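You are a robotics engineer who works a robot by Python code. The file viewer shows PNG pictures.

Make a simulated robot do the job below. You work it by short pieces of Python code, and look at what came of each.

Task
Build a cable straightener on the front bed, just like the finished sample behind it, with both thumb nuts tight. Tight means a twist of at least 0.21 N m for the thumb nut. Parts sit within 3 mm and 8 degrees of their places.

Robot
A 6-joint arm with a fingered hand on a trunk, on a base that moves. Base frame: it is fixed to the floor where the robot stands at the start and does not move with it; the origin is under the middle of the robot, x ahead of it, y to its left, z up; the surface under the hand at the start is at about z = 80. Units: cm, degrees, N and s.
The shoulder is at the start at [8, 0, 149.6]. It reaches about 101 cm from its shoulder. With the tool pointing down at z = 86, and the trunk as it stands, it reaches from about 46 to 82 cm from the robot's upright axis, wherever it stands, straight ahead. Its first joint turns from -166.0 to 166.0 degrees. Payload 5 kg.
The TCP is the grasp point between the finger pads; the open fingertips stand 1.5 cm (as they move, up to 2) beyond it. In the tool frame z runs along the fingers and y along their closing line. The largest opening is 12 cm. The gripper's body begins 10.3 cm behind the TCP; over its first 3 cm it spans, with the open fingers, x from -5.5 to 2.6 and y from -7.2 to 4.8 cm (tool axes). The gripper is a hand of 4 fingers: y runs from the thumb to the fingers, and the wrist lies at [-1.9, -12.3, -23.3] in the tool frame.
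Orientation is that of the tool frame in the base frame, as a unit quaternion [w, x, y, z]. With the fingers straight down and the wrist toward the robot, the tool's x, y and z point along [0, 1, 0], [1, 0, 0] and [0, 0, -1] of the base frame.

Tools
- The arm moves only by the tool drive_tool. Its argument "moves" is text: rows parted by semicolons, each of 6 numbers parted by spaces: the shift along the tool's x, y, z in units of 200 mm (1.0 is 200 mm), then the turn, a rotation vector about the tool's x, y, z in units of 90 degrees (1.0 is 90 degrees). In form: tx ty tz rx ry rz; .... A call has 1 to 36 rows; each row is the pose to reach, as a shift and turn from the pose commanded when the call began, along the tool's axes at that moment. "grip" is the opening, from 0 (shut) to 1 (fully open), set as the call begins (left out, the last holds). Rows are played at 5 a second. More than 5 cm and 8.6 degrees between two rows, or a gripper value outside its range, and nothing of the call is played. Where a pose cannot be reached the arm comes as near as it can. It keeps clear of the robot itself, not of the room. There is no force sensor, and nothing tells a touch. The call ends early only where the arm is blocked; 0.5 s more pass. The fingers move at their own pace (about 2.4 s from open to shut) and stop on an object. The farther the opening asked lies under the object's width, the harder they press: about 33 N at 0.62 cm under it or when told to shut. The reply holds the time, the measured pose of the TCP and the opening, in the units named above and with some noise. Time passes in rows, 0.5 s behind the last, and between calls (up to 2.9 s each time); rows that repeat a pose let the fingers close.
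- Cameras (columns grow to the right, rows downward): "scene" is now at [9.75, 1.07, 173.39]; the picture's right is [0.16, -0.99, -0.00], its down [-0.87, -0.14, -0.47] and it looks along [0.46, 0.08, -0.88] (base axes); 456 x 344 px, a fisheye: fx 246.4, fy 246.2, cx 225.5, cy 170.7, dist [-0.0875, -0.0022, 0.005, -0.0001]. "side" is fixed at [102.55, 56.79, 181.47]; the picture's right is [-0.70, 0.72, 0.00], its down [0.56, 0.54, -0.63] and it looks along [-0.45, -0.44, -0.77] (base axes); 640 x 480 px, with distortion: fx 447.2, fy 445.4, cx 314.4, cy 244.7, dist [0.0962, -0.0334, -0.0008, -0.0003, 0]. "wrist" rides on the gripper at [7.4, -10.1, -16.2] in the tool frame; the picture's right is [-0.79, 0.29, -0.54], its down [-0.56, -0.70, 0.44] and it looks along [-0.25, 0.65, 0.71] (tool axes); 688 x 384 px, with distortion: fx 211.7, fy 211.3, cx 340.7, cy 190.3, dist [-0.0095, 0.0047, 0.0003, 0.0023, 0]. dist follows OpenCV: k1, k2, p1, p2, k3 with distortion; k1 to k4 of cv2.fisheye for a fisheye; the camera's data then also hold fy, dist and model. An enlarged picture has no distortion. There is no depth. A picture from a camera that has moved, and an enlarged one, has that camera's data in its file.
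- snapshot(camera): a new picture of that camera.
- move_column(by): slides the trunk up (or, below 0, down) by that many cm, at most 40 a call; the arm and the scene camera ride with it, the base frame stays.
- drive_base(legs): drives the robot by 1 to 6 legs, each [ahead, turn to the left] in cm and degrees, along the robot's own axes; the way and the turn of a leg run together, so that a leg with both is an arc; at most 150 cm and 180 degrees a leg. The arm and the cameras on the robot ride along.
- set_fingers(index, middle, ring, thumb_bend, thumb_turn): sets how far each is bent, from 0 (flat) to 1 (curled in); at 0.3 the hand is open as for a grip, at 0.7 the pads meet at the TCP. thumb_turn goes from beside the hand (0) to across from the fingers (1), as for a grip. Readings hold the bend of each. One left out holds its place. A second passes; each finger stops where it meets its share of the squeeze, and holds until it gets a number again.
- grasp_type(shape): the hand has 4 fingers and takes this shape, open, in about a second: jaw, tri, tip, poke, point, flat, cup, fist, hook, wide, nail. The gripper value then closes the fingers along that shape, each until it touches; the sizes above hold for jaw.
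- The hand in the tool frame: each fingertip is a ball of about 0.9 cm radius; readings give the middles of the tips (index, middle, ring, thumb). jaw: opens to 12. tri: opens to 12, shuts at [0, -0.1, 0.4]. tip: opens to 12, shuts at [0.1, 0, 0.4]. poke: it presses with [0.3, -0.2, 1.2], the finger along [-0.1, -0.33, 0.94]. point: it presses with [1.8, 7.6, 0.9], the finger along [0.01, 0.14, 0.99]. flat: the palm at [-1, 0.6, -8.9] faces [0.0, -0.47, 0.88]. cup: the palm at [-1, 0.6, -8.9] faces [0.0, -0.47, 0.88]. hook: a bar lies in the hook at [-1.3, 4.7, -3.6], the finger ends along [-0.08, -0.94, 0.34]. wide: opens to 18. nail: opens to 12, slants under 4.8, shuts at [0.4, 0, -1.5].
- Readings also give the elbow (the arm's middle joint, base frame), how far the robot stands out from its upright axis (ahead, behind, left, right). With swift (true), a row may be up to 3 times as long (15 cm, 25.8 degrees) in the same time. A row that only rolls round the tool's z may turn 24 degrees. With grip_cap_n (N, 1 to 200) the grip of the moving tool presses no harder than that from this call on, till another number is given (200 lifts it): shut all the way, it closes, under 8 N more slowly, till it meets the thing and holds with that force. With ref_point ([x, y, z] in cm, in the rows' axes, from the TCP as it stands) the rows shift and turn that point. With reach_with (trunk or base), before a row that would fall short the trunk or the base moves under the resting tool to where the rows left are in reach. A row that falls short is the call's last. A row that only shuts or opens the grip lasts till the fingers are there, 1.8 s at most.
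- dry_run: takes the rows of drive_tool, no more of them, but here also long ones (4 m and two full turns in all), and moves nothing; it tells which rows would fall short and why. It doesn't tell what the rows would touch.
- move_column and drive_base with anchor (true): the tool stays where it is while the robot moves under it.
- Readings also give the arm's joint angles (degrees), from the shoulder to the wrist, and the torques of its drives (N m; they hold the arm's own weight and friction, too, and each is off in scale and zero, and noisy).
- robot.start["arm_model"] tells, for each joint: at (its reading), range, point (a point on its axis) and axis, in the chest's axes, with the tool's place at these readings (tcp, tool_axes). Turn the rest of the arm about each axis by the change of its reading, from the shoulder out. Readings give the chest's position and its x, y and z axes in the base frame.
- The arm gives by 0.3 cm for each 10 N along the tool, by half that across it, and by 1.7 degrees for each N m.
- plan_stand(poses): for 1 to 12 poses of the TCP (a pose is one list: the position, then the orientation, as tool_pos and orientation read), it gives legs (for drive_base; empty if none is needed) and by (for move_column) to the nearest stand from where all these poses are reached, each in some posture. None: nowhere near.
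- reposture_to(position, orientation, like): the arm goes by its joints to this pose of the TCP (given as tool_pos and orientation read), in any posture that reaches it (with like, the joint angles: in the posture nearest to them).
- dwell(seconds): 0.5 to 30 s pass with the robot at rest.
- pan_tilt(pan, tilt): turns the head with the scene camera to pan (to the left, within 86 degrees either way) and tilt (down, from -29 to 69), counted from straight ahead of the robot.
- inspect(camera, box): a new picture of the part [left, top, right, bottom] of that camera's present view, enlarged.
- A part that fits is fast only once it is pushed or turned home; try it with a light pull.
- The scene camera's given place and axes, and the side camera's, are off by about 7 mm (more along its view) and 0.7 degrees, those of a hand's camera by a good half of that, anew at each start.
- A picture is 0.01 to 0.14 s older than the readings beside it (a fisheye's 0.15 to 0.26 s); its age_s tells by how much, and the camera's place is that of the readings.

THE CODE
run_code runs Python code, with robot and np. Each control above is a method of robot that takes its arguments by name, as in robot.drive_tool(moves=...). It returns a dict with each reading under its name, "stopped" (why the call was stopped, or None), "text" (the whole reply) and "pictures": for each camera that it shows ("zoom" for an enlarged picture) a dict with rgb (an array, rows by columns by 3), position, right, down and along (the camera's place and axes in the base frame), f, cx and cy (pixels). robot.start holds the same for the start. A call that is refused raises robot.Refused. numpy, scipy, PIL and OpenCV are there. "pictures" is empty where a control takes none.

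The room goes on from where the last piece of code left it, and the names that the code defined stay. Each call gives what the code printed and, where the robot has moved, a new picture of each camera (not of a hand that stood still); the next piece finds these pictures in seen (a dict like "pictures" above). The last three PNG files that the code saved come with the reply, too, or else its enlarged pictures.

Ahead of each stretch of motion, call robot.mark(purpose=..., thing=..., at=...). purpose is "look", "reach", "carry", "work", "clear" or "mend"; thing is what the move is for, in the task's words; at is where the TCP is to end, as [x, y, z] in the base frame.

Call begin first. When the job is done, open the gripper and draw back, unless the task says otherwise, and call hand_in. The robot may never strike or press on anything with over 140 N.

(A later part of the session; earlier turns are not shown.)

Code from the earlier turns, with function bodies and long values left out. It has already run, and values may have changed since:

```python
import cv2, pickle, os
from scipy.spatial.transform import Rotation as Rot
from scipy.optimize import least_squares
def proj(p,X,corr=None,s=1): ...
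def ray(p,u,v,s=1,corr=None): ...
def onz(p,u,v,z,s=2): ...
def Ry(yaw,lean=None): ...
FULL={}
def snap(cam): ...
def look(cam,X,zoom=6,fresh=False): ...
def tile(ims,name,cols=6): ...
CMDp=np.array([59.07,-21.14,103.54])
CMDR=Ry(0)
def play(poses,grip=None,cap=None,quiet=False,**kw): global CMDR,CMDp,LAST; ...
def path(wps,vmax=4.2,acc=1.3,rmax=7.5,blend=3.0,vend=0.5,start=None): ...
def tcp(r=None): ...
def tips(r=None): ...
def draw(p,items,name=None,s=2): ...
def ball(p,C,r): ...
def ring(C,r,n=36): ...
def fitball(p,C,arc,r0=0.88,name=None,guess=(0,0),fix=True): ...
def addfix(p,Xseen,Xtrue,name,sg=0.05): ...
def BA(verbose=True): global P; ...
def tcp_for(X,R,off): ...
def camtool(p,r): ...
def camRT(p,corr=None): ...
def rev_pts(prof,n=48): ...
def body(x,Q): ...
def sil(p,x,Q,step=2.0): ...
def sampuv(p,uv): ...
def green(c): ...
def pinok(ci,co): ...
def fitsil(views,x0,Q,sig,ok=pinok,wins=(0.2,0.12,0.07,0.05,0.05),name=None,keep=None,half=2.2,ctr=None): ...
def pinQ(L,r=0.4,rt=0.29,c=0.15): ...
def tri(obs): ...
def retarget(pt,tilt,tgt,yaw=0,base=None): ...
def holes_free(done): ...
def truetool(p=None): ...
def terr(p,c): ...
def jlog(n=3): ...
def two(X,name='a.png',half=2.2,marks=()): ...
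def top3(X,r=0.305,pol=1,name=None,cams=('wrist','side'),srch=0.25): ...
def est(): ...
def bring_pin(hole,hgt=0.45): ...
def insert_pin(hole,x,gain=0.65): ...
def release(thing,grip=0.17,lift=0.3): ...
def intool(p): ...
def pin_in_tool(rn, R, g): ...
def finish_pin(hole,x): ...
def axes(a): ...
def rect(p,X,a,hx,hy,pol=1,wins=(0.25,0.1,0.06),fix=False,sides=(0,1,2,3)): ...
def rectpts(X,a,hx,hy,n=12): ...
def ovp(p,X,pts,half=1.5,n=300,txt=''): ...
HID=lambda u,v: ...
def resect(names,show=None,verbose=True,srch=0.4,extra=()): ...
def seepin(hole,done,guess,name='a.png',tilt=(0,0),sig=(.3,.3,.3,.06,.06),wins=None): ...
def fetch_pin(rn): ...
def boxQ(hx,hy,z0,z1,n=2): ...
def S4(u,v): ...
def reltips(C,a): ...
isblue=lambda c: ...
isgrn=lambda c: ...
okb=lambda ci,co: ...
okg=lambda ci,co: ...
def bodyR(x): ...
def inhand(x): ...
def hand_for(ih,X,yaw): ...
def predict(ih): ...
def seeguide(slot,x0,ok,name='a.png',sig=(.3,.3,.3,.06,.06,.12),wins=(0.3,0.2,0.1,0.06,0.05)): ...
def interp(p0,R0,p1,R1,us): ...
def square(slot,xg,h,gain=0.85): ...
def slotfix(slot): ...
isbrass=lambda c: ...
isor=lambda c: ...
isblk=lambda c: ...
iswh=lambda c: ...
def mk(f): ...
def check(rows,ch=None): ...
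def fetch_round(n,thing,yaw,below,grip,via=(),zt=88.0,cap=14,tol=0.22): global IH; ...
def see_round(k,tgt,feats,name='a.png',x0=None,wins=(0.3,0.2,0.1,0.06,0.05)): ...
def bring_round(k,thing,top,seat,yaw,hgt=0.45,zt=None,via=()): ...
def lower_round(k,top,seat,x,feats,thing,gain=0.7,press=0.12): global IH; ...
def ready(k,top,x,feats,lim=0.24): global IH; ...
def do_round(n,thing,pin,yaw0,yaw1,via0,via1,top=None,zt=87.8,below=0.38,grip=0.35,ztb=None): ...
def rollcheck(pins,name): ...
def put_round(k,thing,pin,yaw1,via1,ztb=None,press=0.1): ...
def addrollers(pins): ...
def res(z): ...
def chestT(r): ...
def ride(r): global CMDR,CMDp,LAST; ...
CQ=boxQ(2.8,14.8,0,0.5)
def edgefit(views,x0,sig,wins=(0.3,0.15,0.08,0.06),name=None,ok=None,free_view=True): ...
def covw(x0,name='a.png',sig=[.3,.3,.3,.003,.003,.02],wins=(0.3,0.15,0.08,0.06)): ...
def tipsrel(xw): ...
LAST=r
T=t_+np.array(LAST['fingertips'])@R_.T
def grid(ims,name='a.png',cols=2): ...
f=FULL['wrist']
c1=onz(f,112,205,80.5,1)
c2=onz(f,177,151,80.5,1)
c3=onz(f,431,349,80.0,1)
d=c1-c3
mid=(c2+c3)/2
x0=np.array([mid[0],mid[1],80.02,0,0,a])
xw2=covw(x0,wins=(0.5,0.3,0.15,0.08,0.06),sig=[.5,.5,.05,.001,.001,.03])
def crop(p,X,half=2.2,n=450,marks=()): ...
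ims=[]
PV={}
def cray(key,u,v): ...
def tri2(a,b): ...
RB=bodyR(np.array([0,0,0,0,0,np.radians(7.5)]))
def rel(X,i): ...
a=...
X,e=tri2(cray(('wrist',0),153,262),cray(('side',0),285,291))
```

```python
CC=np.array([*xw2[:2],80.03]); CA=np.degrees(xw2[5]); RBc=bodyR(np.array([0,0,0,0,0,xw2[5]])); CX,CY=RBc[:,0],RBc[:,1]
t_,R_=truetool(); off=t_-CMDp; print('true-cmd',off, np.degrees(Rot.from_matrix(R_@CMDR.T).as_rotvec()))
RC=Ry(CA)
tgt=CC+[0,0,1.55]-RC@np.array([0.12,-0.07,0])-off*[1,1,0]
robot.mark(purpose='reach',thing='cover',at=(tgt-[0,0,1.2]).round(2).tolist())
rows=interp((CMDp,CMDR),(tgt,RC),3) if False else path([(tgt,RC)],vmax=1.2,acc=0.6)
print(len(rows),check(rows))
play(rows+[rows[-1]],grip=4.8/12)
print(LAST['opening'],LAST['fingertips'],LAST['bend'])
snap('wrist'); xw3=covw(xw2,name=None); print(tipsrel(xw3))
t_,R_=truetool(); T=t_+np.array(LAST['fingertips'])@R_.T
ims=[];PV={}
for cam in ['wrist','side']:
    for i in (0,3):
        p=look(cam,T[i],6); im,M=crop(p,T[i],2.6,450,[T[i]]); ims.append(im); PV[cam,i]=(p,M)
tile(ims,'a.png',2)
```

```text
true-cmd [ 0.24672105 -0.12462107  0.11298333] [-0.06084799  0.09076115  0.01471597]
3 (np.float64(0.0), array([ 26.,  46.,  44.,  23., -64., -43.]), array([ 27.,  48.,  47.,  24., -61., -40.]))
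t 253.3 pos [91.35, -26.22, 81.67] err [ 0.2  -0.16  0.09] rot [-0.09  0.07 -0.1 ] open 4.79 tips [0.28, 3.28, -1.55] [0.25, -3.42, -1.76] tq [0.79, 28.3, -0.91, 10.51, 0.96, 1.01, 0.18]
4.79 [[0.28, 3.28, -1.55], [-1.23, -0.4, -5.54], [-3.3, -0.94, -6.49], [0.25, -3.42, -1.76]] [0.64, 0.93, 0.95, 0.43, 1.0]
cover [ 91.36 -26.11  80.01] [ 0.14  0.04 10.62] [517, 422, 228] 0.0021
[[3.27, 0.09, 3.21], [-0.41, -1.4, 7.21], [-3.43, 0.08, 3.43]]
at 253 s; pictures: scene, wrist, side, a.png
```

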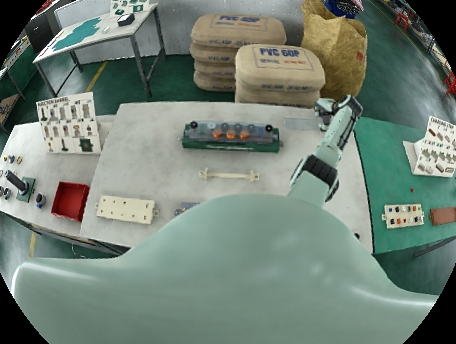

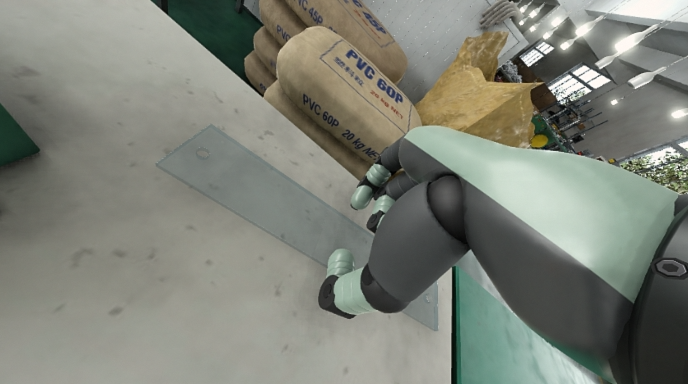

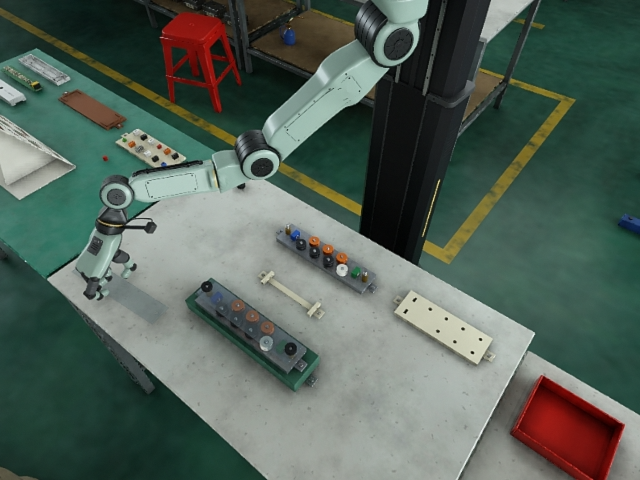

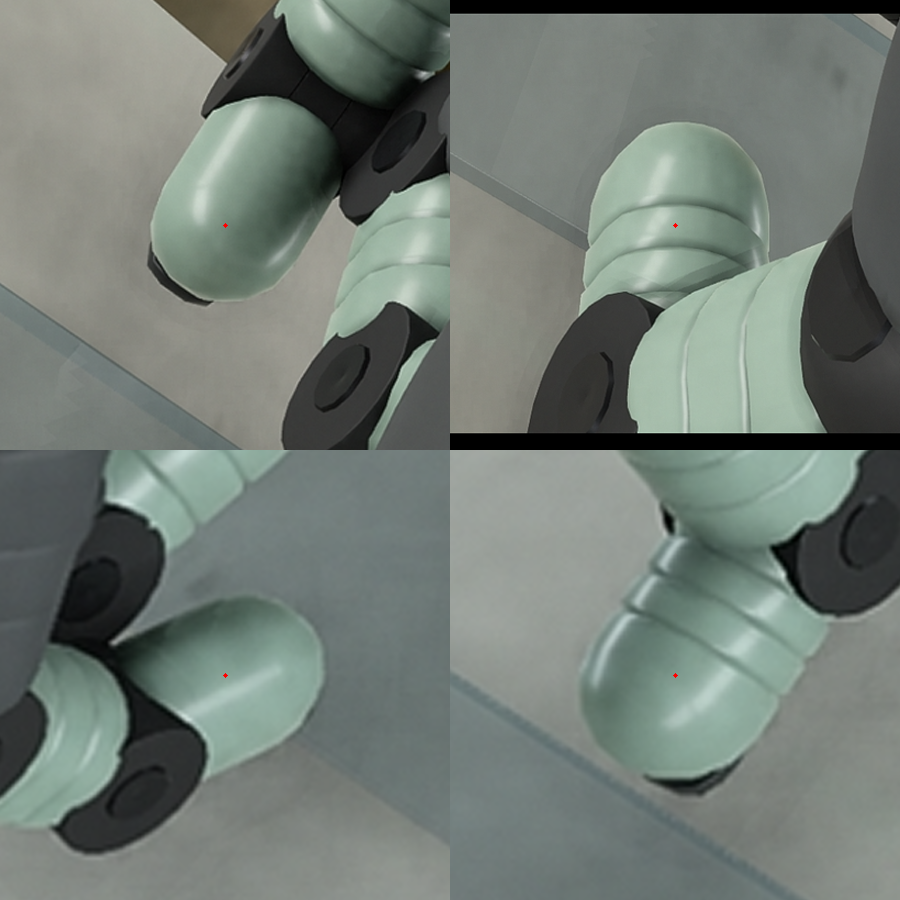

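```python
RB=RBc
X,e=tri2(cray(('wrist',3),135,395),cray(('side',3),420,85)); print('thumb joint',rel(X,3),e)
X,e=tri2(cray(('wrist',0),243,55),cray(('side',0),138,342)); print('index joint',rel(X,0),e)
def atY(key,u,v,yy):
    t,d=cray(key,u,v); i=key[1]; a=(t-T[i])@RB; b=d@RB; return np.round(a+b*(yy-a[1])/b[1],2)
for yy in (0.4,0.5,0.6): print(yy,'idx',atY(('wrist',0),147,262,yy),atY(('wrist',0),205,305,-yy),'th',atY(('side',3),240,345,yy),atY(('side',3),195,325,-yy+0.3))
print(T)
```

```text
thumb joint [-2.39  0.83  0.67] 0.166955160198118
index joint [1.77 0.85 0.63] 0.11828093057964527
0.4 idx [-0.44  0.4  -0.82] [-0.62 -0.4  -0.64] th [ 0.69  0.4  -1.28] [ 0.84 -0.1  -1.09]
0.5 idx [-0.63  0.5  -0.6 ] [-0.46 -0.5  -0.83] th [ 0.73  0.5  -1.16] [ 0.8  -0.2  -1.22]
0.6 idx [-0.82  0.6  -0.39] [-0.29 -0.6  -1.02] th [ 0.76  0.6  -1.03] [ 0.76 -0.3  -1.34]
[[ 94.56415091 -25.41420109  83.21489241]
 [ 91.23211513 -27.55138279  87.22395613]
 [ 91.07954011 -29.68139405  88.18248255]
 [ 87.98138296 -26.65770382  83.45125441]]
at 253 s; pictures: none, as the robot has not moved
```

```python
p0=CMDp.copy()-0.05*CY
rows=[(p0+[0,0,-dz],CMDR) for dz in (0.4,1.0,1.5,1.8,2.05,2.05)]
print(check(rows))
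play(rows,grip=5.27/12)
print(LAST['opening'],LAST['fingertips'],LAST['bend'])
snap('wrist'); xw4=covw(xw3,name=None); print(tipsrel(xw4))
def tipviews(name='a.png',half=2.6):
    global T,PV
    snap('wrist'); t_,R_=truetool(); T=t_+np.array(LAST['fingertips'])@R_.T
    ims=[];PV={}
    for cam in ['wrist','side']:
        for i in (0,3):
            p=look(cam,T[i],6); im,M=crop(p,T[i]-[0,0,0.5],half,450); ims.append(im); PV[cam,i]=(p,M)
    tile(ims,name,2)
tipviews()
```

```text
(np.float64(0.0), array([ 27.,  46.,  43.,  24., -64., -45.]), array([ 27.,  46.,  46.,  25., -61., -43.]))
t 254.6 pos [91.31, -26.27, 80.08] err [ 0.15 -0.16  0.55] rot [-0.16 -0.02 -0.1 ] open 5.19 tips [0.18, 3.54, -1.11] [0.27, -3.58, -1.29] tq [1.57, 25.88, -0.88, 9.89, 0.74, 0.94, -0.05]
5.19 [[0.18, 3.54, -1.11], [-1.21, -0.4, -5.45], [-3.3, -0.94, -6.49], [0.27, -3.58, -1.29]] [0.59, 0.93, 0.95, 0.41, 1.0]
cover [ 91.4  -25.99  80.07] [ 0.08  0.13 10.63] [466, 310, 260] 0.0021
[[3.58, -0.08, 1.02], [-0.37, -1.45, 5.36], [-3.54, 0.03, 1.19]]
at 255 s; pictures: scene, wrist, side, a.png
```

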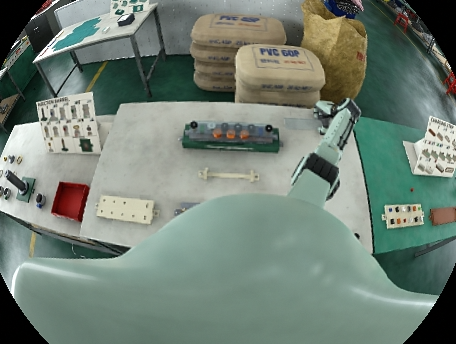

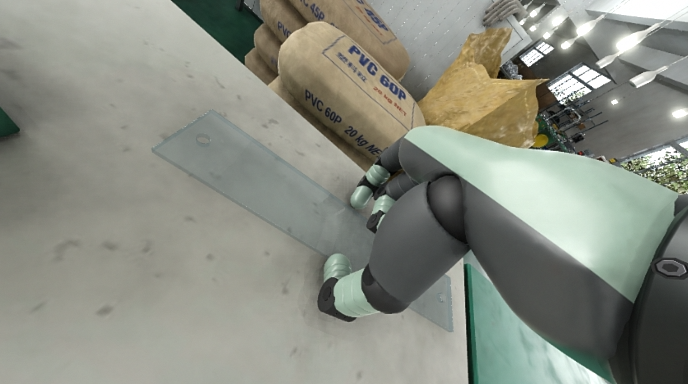

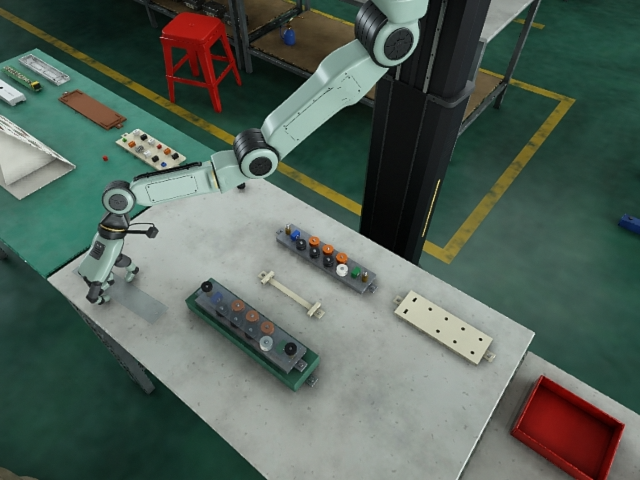

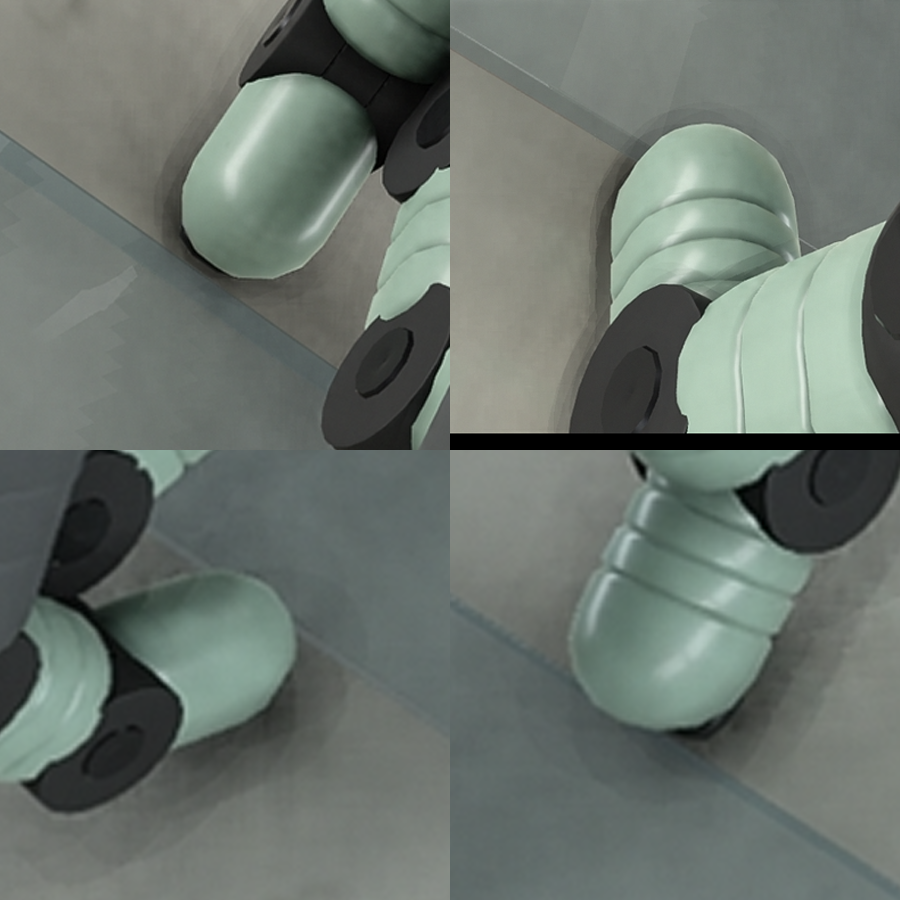

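```python
robot.mark(purpose='reach',thing='cover',at=CMDp.round(2).tolist())
play([(CMDp,CMDR)]*2,grip=0,cap=8)
print(LAST['opening'],LAST['fingertips'],LAST['bend'])
snap('wrist'); xw5=covw(xw4,name='b.png'); print(tipsrel(xw5))
tipviews()
```

```text
t 255.9 pos [91.36, -26.33, 79.85] err [ 0.2  -0.22  0.32] rot [-0.1   0.23 -0.03] open 4.93 tips [0.29, 3.28, -1.36] [0.21, -3.57, -1.37] tq [0.59, 27.98, -0.36, 9.25, 0.96, 1.02, 0.13]
4.93 [[0.29, 3.28, -1.36], [-1.21, -0.36, -6.38], [-3.26, -0.84, -7.26], [0.21, -3.57, -1.37]] [0.63, 0.97, 0.99, 0.42, 1.0]
cover [ 91.38 -25.88  80.04] [ 1.300e-01 -1.000e-02  1.066e+01] [463, 316, 258] 0.002
[[3.21, -0.01, 1.12], [-0.42, -1.49, 6.15], [-3.64, -0.08, 1.15]]
at 256 s; pictures: scene, wrist, side, b.png, a.png
```

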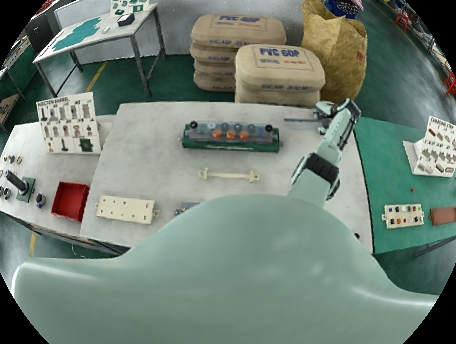

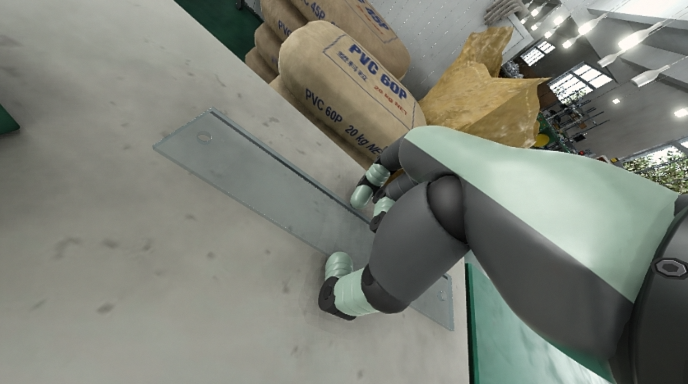

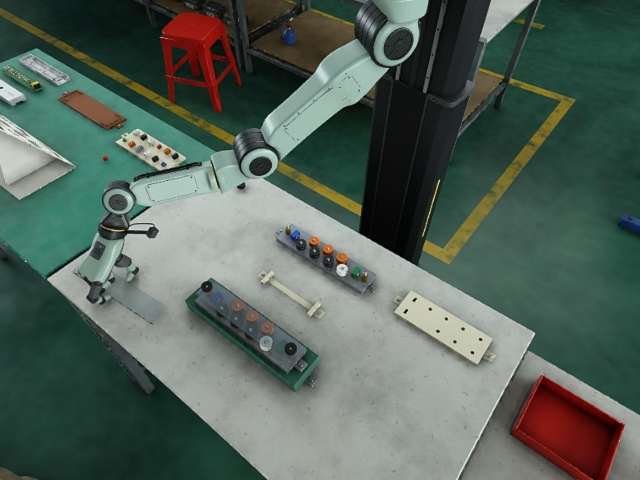

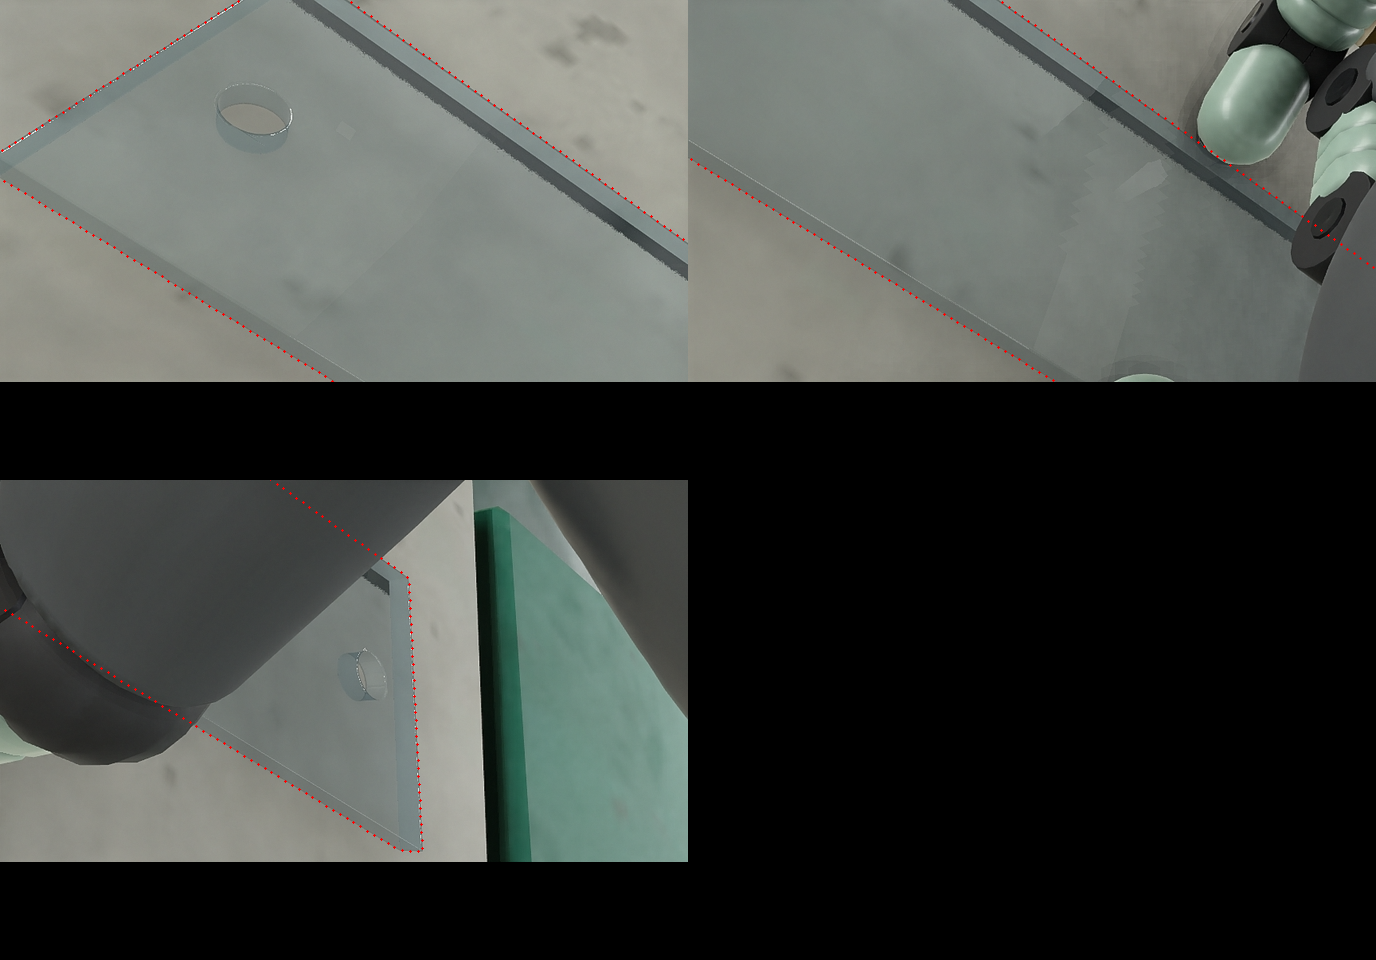

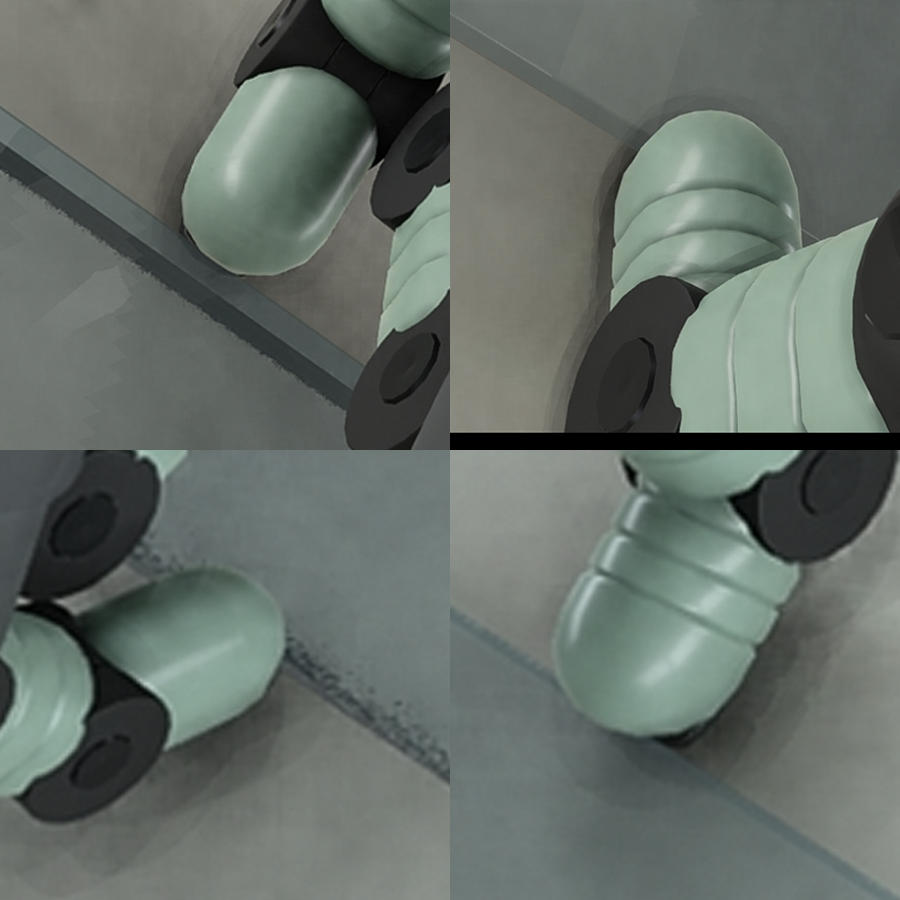

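```python
robot.mark(purpose='carry',thing='cover',at=[46.4,6.3,83.5])
p0=CMDp.copy()
play([(p0+[0,0,dz],CMDR) for dz in (0.15,0.3,0.45,0.6,0.75,0.9,1.1,1.3)])
print(LAST['opening'],LAST['fingertips'],LAST['bend'])
snap('wrist'); x0=xw5.copy(); x0[2]+=0.8
try:
    xw6=covw(x0,name='b.png',wins=(0.5,0.3,0.15,0.08,0.06),sig=[.3,.3,.6,.05,.05,.02]); print(tipsrel(xw6))
except Exception as e: print(e)
tipviews()
```

```text
t 257.9 pos [91.35, -26.16, 80.95] err [ 0.19 -0.05  0.12] rot [-0.02  0.16 -0.03] open 4.91 tips [0.37, 3.29, -1.52] [0.19, -3.45, -1.5] tq [0.47, 29.78, -0.88, 10.54, 1.09, 1.29, 0.11]
4.91 [[0.37, 3.29, -1.52], [-1.16, -0.32, -6.92], [-3.31, -0.45, -7.64], [0.19, -3.45, -1.5]] [0.63, 1.0, 1.0, 0.43, 1.0]
cover [ 91.82 -25.41  80.53] [-4.82  3.87 10.08] [448, 358, 147] 0.0005
[[2.97, -0.4, 1.67], [-0.18, -2.35, 7.23], [-3.75, -0.65, 2.19]]
at 258 s; pictures: scene, wrist, side, b.png, a.png
```

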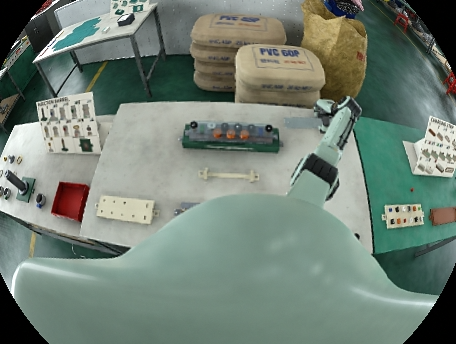

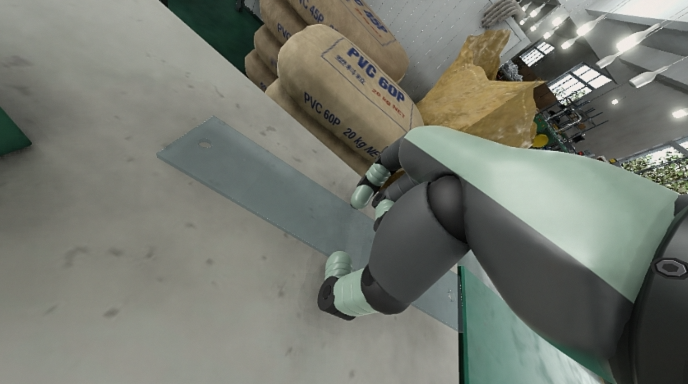

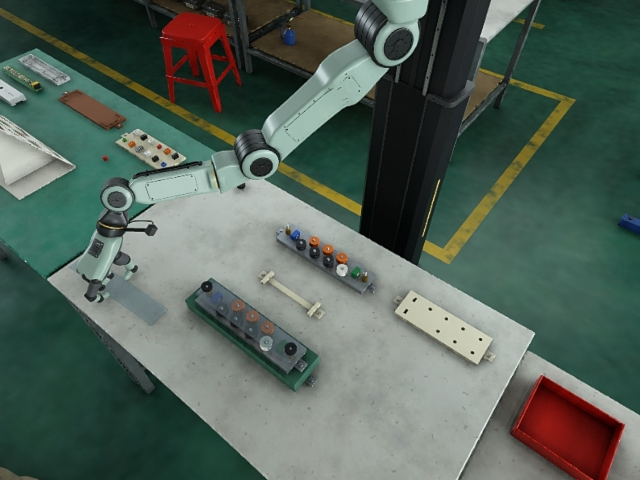

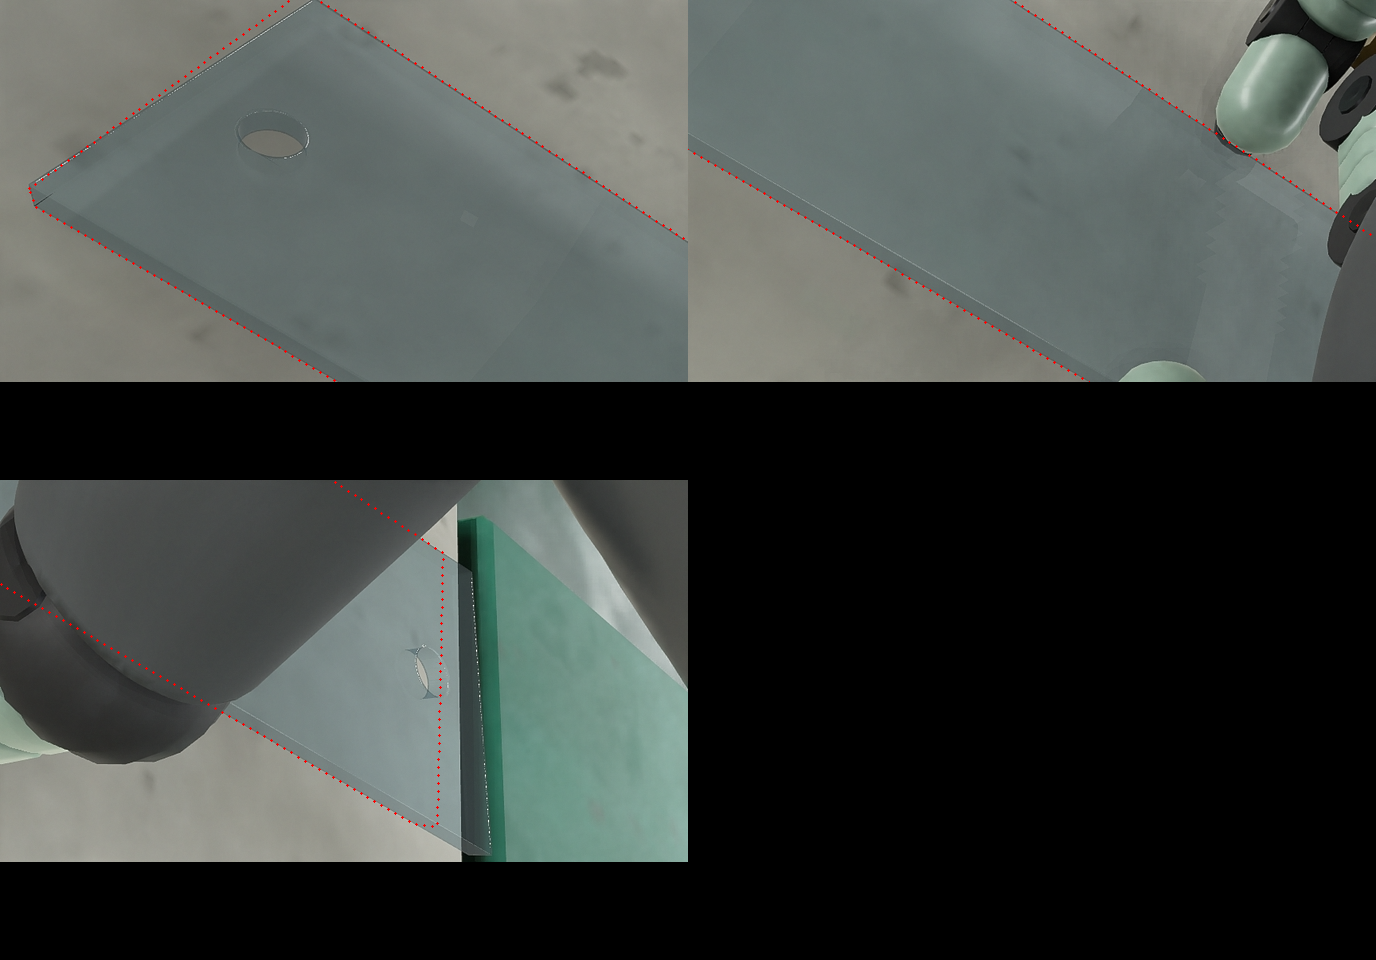

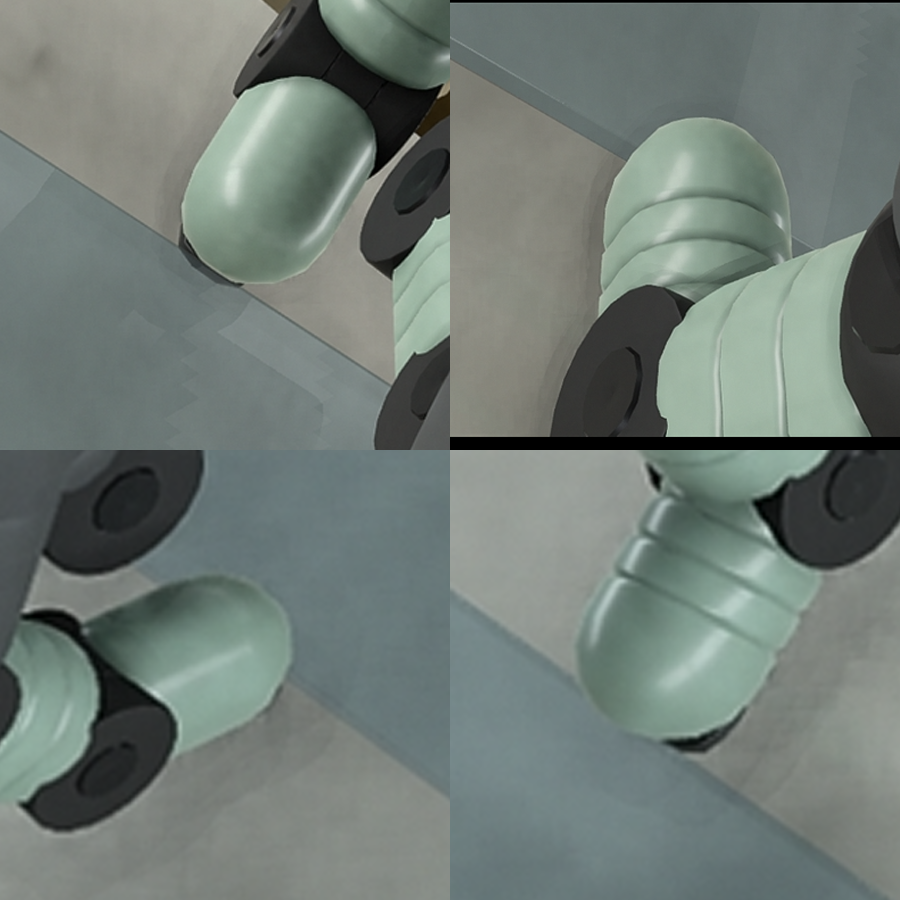

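```python
okc=lambda ci,co:(np.abs(ci-co).sum(-1)>20)&(ci[...,2]>ci[...,0])&~green(co)
def covfit(x0,name='b.png',sig=[.3,.3,.5,.05,.05,.02],wins=(0.4,0.25,0.15,0.08,0.06),side=True,ok=None):
    vw=[look('wrist',body(x0,np.array([0,s,0.])),5) for s in (12,3,-13)]
    if side: vw+=[look('side',body(x0,np.array([0,s,0.])),6) for s in (8,)]
    xw,sd,n,e=edgefit(vw,x0,sig,name=name,wins=wins,ok=ok); print('cover',np.round(xw[:3],2),np.round(np.degrees(xw[3:]),2),n,round(e,4)); return xw
x0=np.array([91.38,-25.9,81.0,0,np.radians(4),np.radians(10.6)])
xw6=covfit(x0,side=False,ok=okc); print(tipsrel(xw6))
print([np.round(body(xw6,np.array([a,b,0.])),2) for a in(-2.8,2.8) for b in (-14.8,14.8)])
```

```text
cover [ 91.69 -25.6   80.81] [-2.88  4.14  9.96] [482, 349, 288] 0.0032
[[3.06, -0.22, 1.5], [-0.28, -2.18, 6.94], [-3.67, -0.47, 1.79]]
[array([ 91.47, -40.62,  81.82]), array([ 86.41, -11.55,  79.56]), array([ 96.98, -39.65,  82.06]), array([ 91.92, -10.57,  79.81])]
at 258 s; pictures: b.png
```

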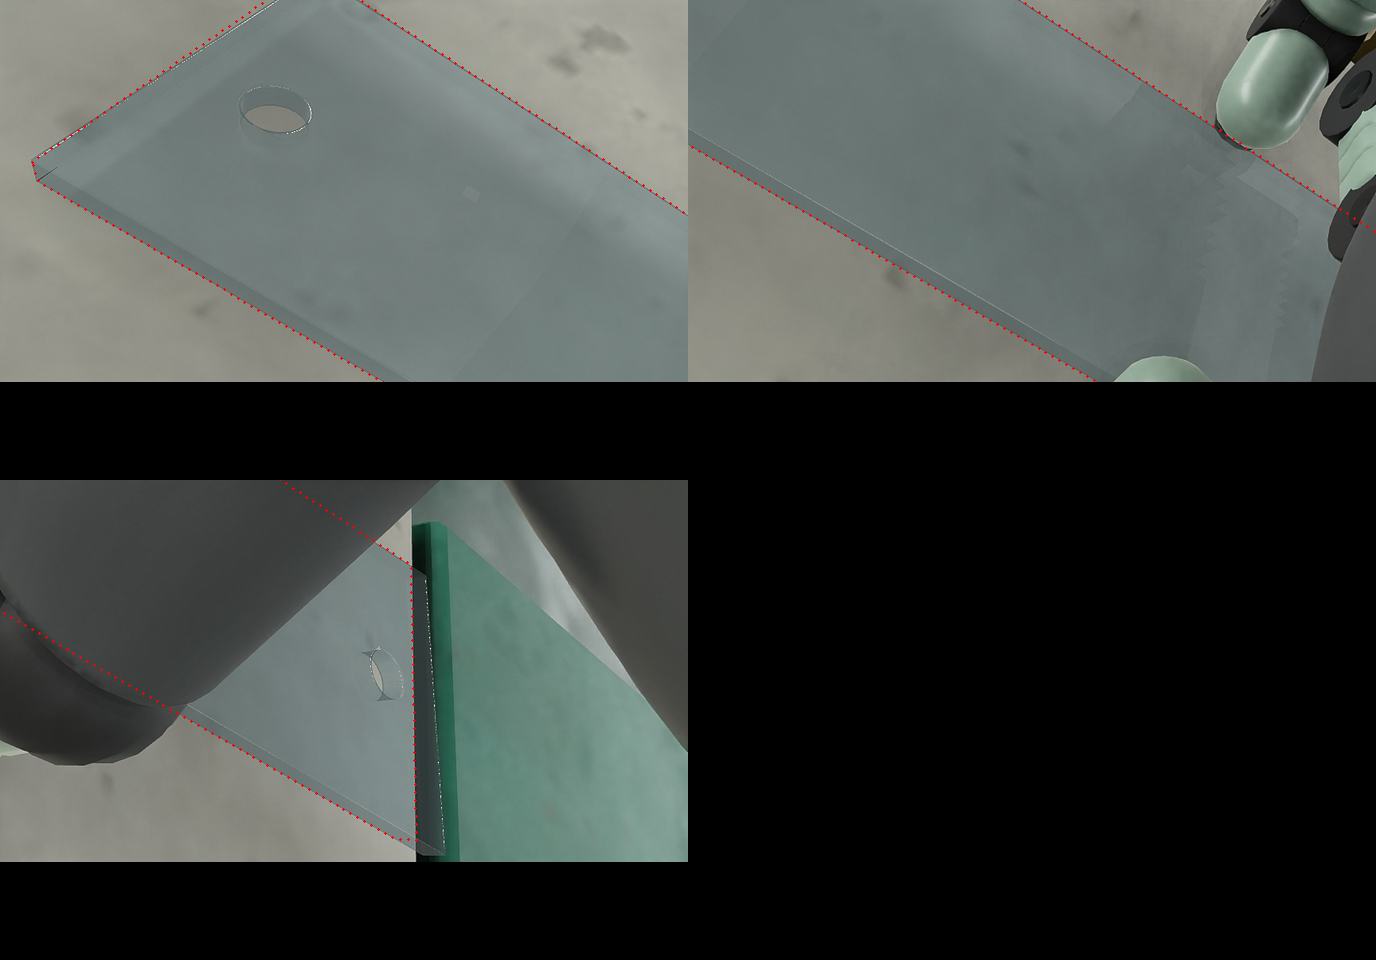

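```python
vw=[look('wrist',body(x0,np.array([0,s,0.])),5) for s in (12,3,-13)]
obs=[(0,(31,160),(-2.8,14.8,0.5)),(0,(37,181),(-2.8,14.8,0)),(0,(275,110),(0,13.4,0.5)),(2,(426,96),(2.8,-14.8,0.5)),(2,(445,371),(-2.8,-14.8,0.5)),(2,(387,192),(0,-13.4,0.5))]
s=least_squares(lambda x:np.concatenate([proj(vw[i],body(x,np.array(q,float)))-uv for i,uv,q in obs]),x0); print(s.x,np.round(s.fun,1))
okc=lambda ci,co:(np.abs(ci-co).sum(-1)>12)&~green(co)
xw6=covfit(s.x,side=False,ok=okc,wins=(0.1,0.06,0.05)); print(tipsrel(xw6))
print([np.round(body(xw6,np.array([a,b,0.])),2) for a in(-2.8,2.8) for b in (-14.8,14.8)])
```

```text
[ 9.15469069e+01 -2.58185314e+01  8.11328178e+01 -4.54349439e-03
  7.70052509e-02  1.73253894e-01] [ 0.3  0.1 -0.3  0.7  0.4 -0.9 -0.7 -2.5  0.4  2.1 -0.4 -0.1]
cover [ 91.53 -25.84  81.15] [-0.41  4.26  9.92] [501, 362, 211] 0.002
[[3.19, 0.02, 1.31], [-0.38, -1.93, 6.6], [-3.55, -0.23, 1.3]]
[array([ 91.32, -40.86,  82.26]), array([ 86.23, -11.78,  80.05]), array([ 96.83, -39.9 ,  82.26]), array([ 91.75, -10.82,  80.05])]
at 258 s; pictures: b.png
```

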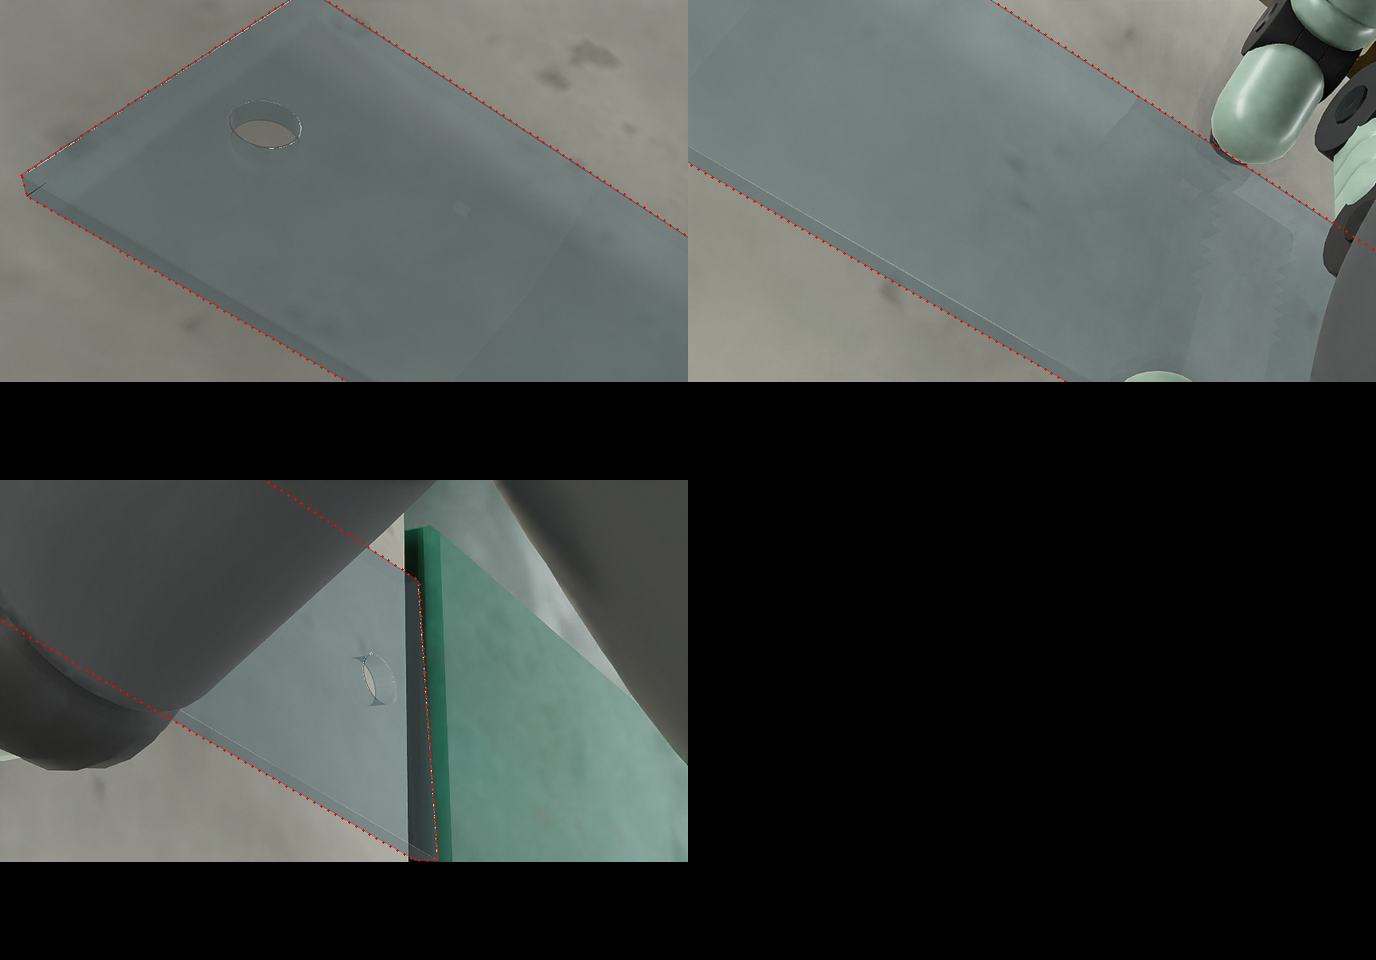

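```python
ih6=inhand(xw6)
p0=CMDp.copy()
play([(p0+[0,0,dz],CMDR) for dz in (0.2,0.45,0.7,0.9,1.0)])
print(LAST['opening'],LAST['fingertips'],LAST['bend'])
snap('wrist'); xa=predict(ih6); xb=xa.copy(); xb[4]=np.arcsin((xa[2]-80.05)/14.8)
vw=[look('wrist',body(xa,np.array([0,s,0.])),4) for s in (12,-13)]+[look('side',body(xa,np.array([0,2,0.])),5)]
ims=[]
for p in vw:
    m=p['rgb'].copy()
    for xx,col in ((xa,(255,0,0)),(xb,(0,0,255))):
        for uv in sil(p,xx,CQ,10)[:,3:5]: cv2.circle(m,(int(round(uv[0])),int(round(uv[1]))),1,col,-1)
    ims.append(m)
grid(ims)
```

```text
t 259.2 pos [91.45, -26.12, 81.92] err [ 0.29 -0.01  0.09] rot [-0.18  0.15 -0.03] open 4.91 tips [0.37, 3.29, -1.52] [0.19, -3.45, -1.5] tq [1.63, 28.66, -0.8, 10.74, 1.13, 1.07, 0.08]
4.91 [[0.37, 3.29, -1.52], [-1.16, -0.32, -6.92], [-3.31, -0.45, -7.64], [0.19, -3.45, -1.5]] [0.63, 1.0, 1.0, 0.43, 1.0]
at 259 s; pictures: scene, wrist, side, a.png
```

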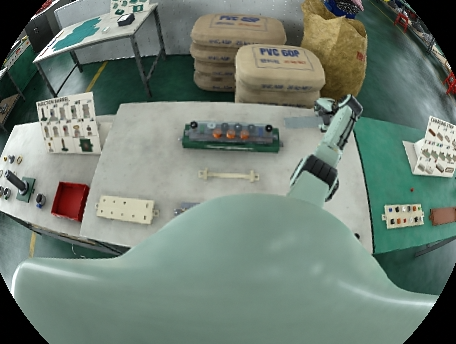

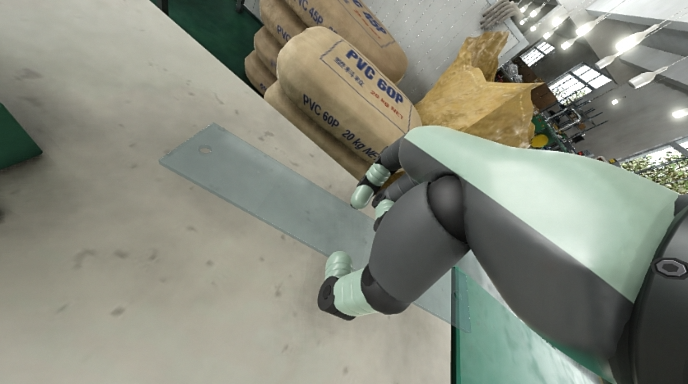

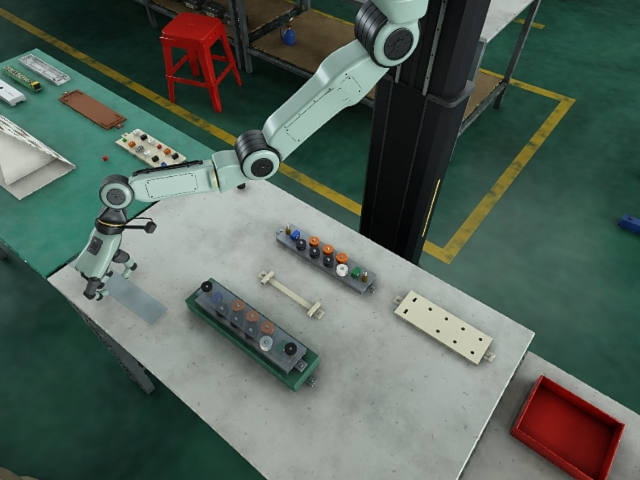

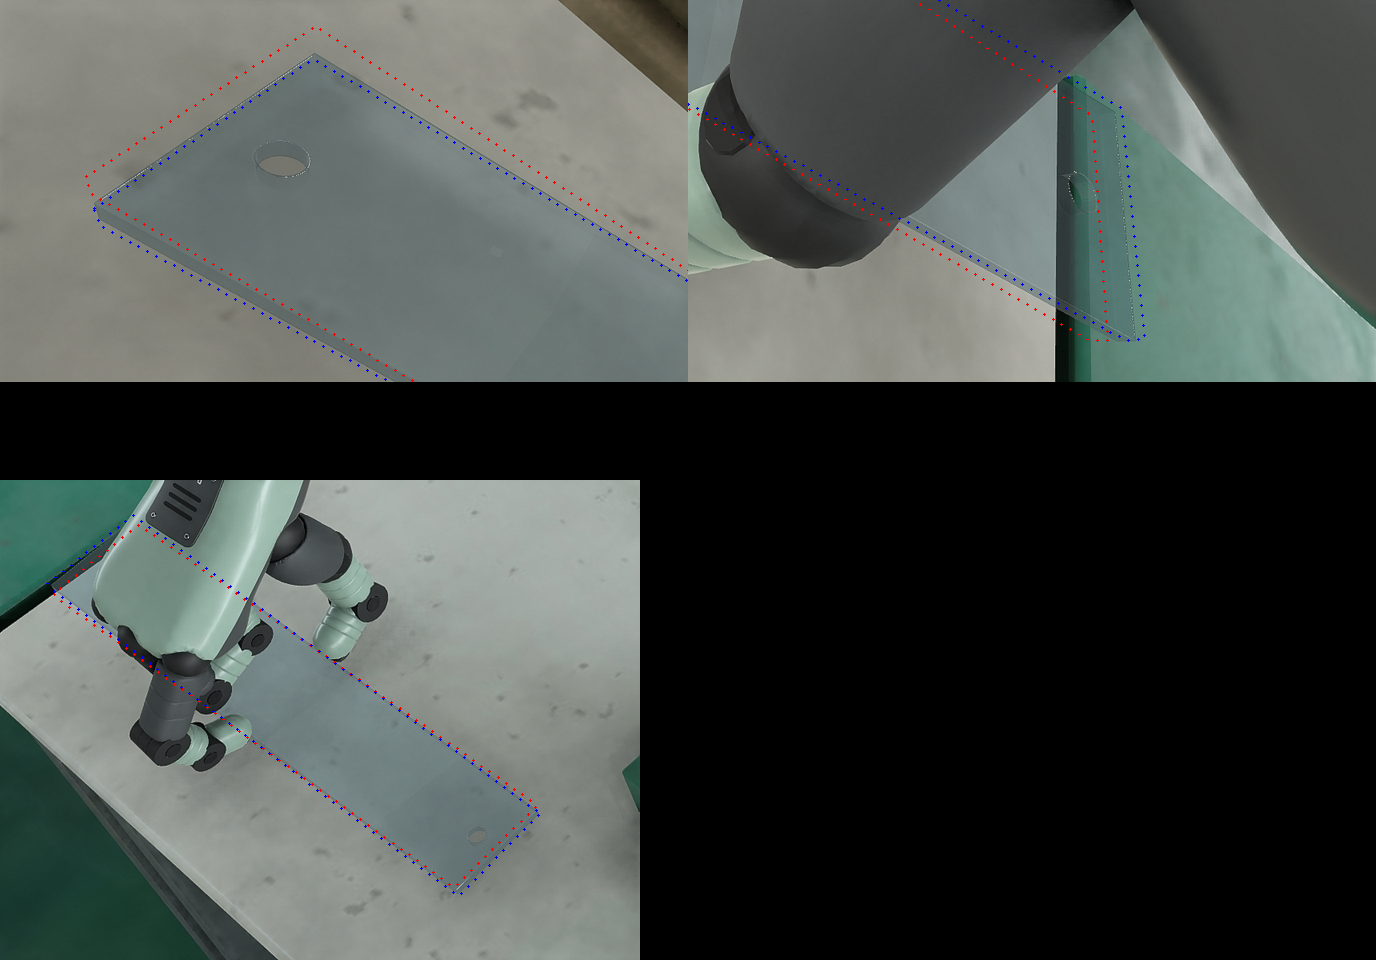

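```python
x0=xb*0.8+xa*0.2
xw7=covfit(x0,side=False,ok=okc,wins=(0.15,0.1,0.06,0.05)); print(tipsrel(xw7))
print([np.round(body(xw7,np.array([a,b,0.])),2) for a in(-2.8,2.8) for b in (-14.8,14.8)])
r=robot.dwell(seconds=1.0); LAST=r; FULL.clear(); print(r['time_s'],r['fingertips'])
xw8=covfit(xw7,side=False,ok=okc,wins=(0.15,0.1,0.06,0.05)); print(tipsrel(xw8))
print([np.round(body(xw8,np.array([a,b,0.])),2) for a in(-2.8,2.8) for b in (-14.8,14.8)])
tipviews()
```

```text
cover [ 91.35 -25.85  82.1 ] [-0.49  7.22  9.89] [507, 362, 122] 0.0019
[[3.2, -0.01, 1.32], [-0.37, -2.24, 6.49], [-3.53, -0.27, 1.28]]
[array([ 91.11, -40.8 ,  83.97]), array([ 86.06, -11.87,  80.25]), array([ 96.63, -39.84,  83.96]), array([ 91.58, -10.91,  80.24])]
260.2 [[0.37, 3.29, -1.52], [-1.16, -0.32, -6.92], [-3.31, -0.45, -7.64], [0.19, -3.45, -1.5]]
cover [ 91.35 -25.85  82.07] [-0.52  7.21  9.91] [506, 366, 121] 0.0019
[[3.2, -0.02, 1.33], [-0.38, -2.25, 6.5], [-3.54, -0.27, 1.29]]
[array([ 91.12, -40.8 ,  83.94]), array([ 86.06, -11.87,  80.21]), array([ 96.64, -39.83,  83.93]), array([ 91.58, -10.91,  80.2 ])]
at 260 s; pictures: scene, wrist, side, b.png, a.png
```

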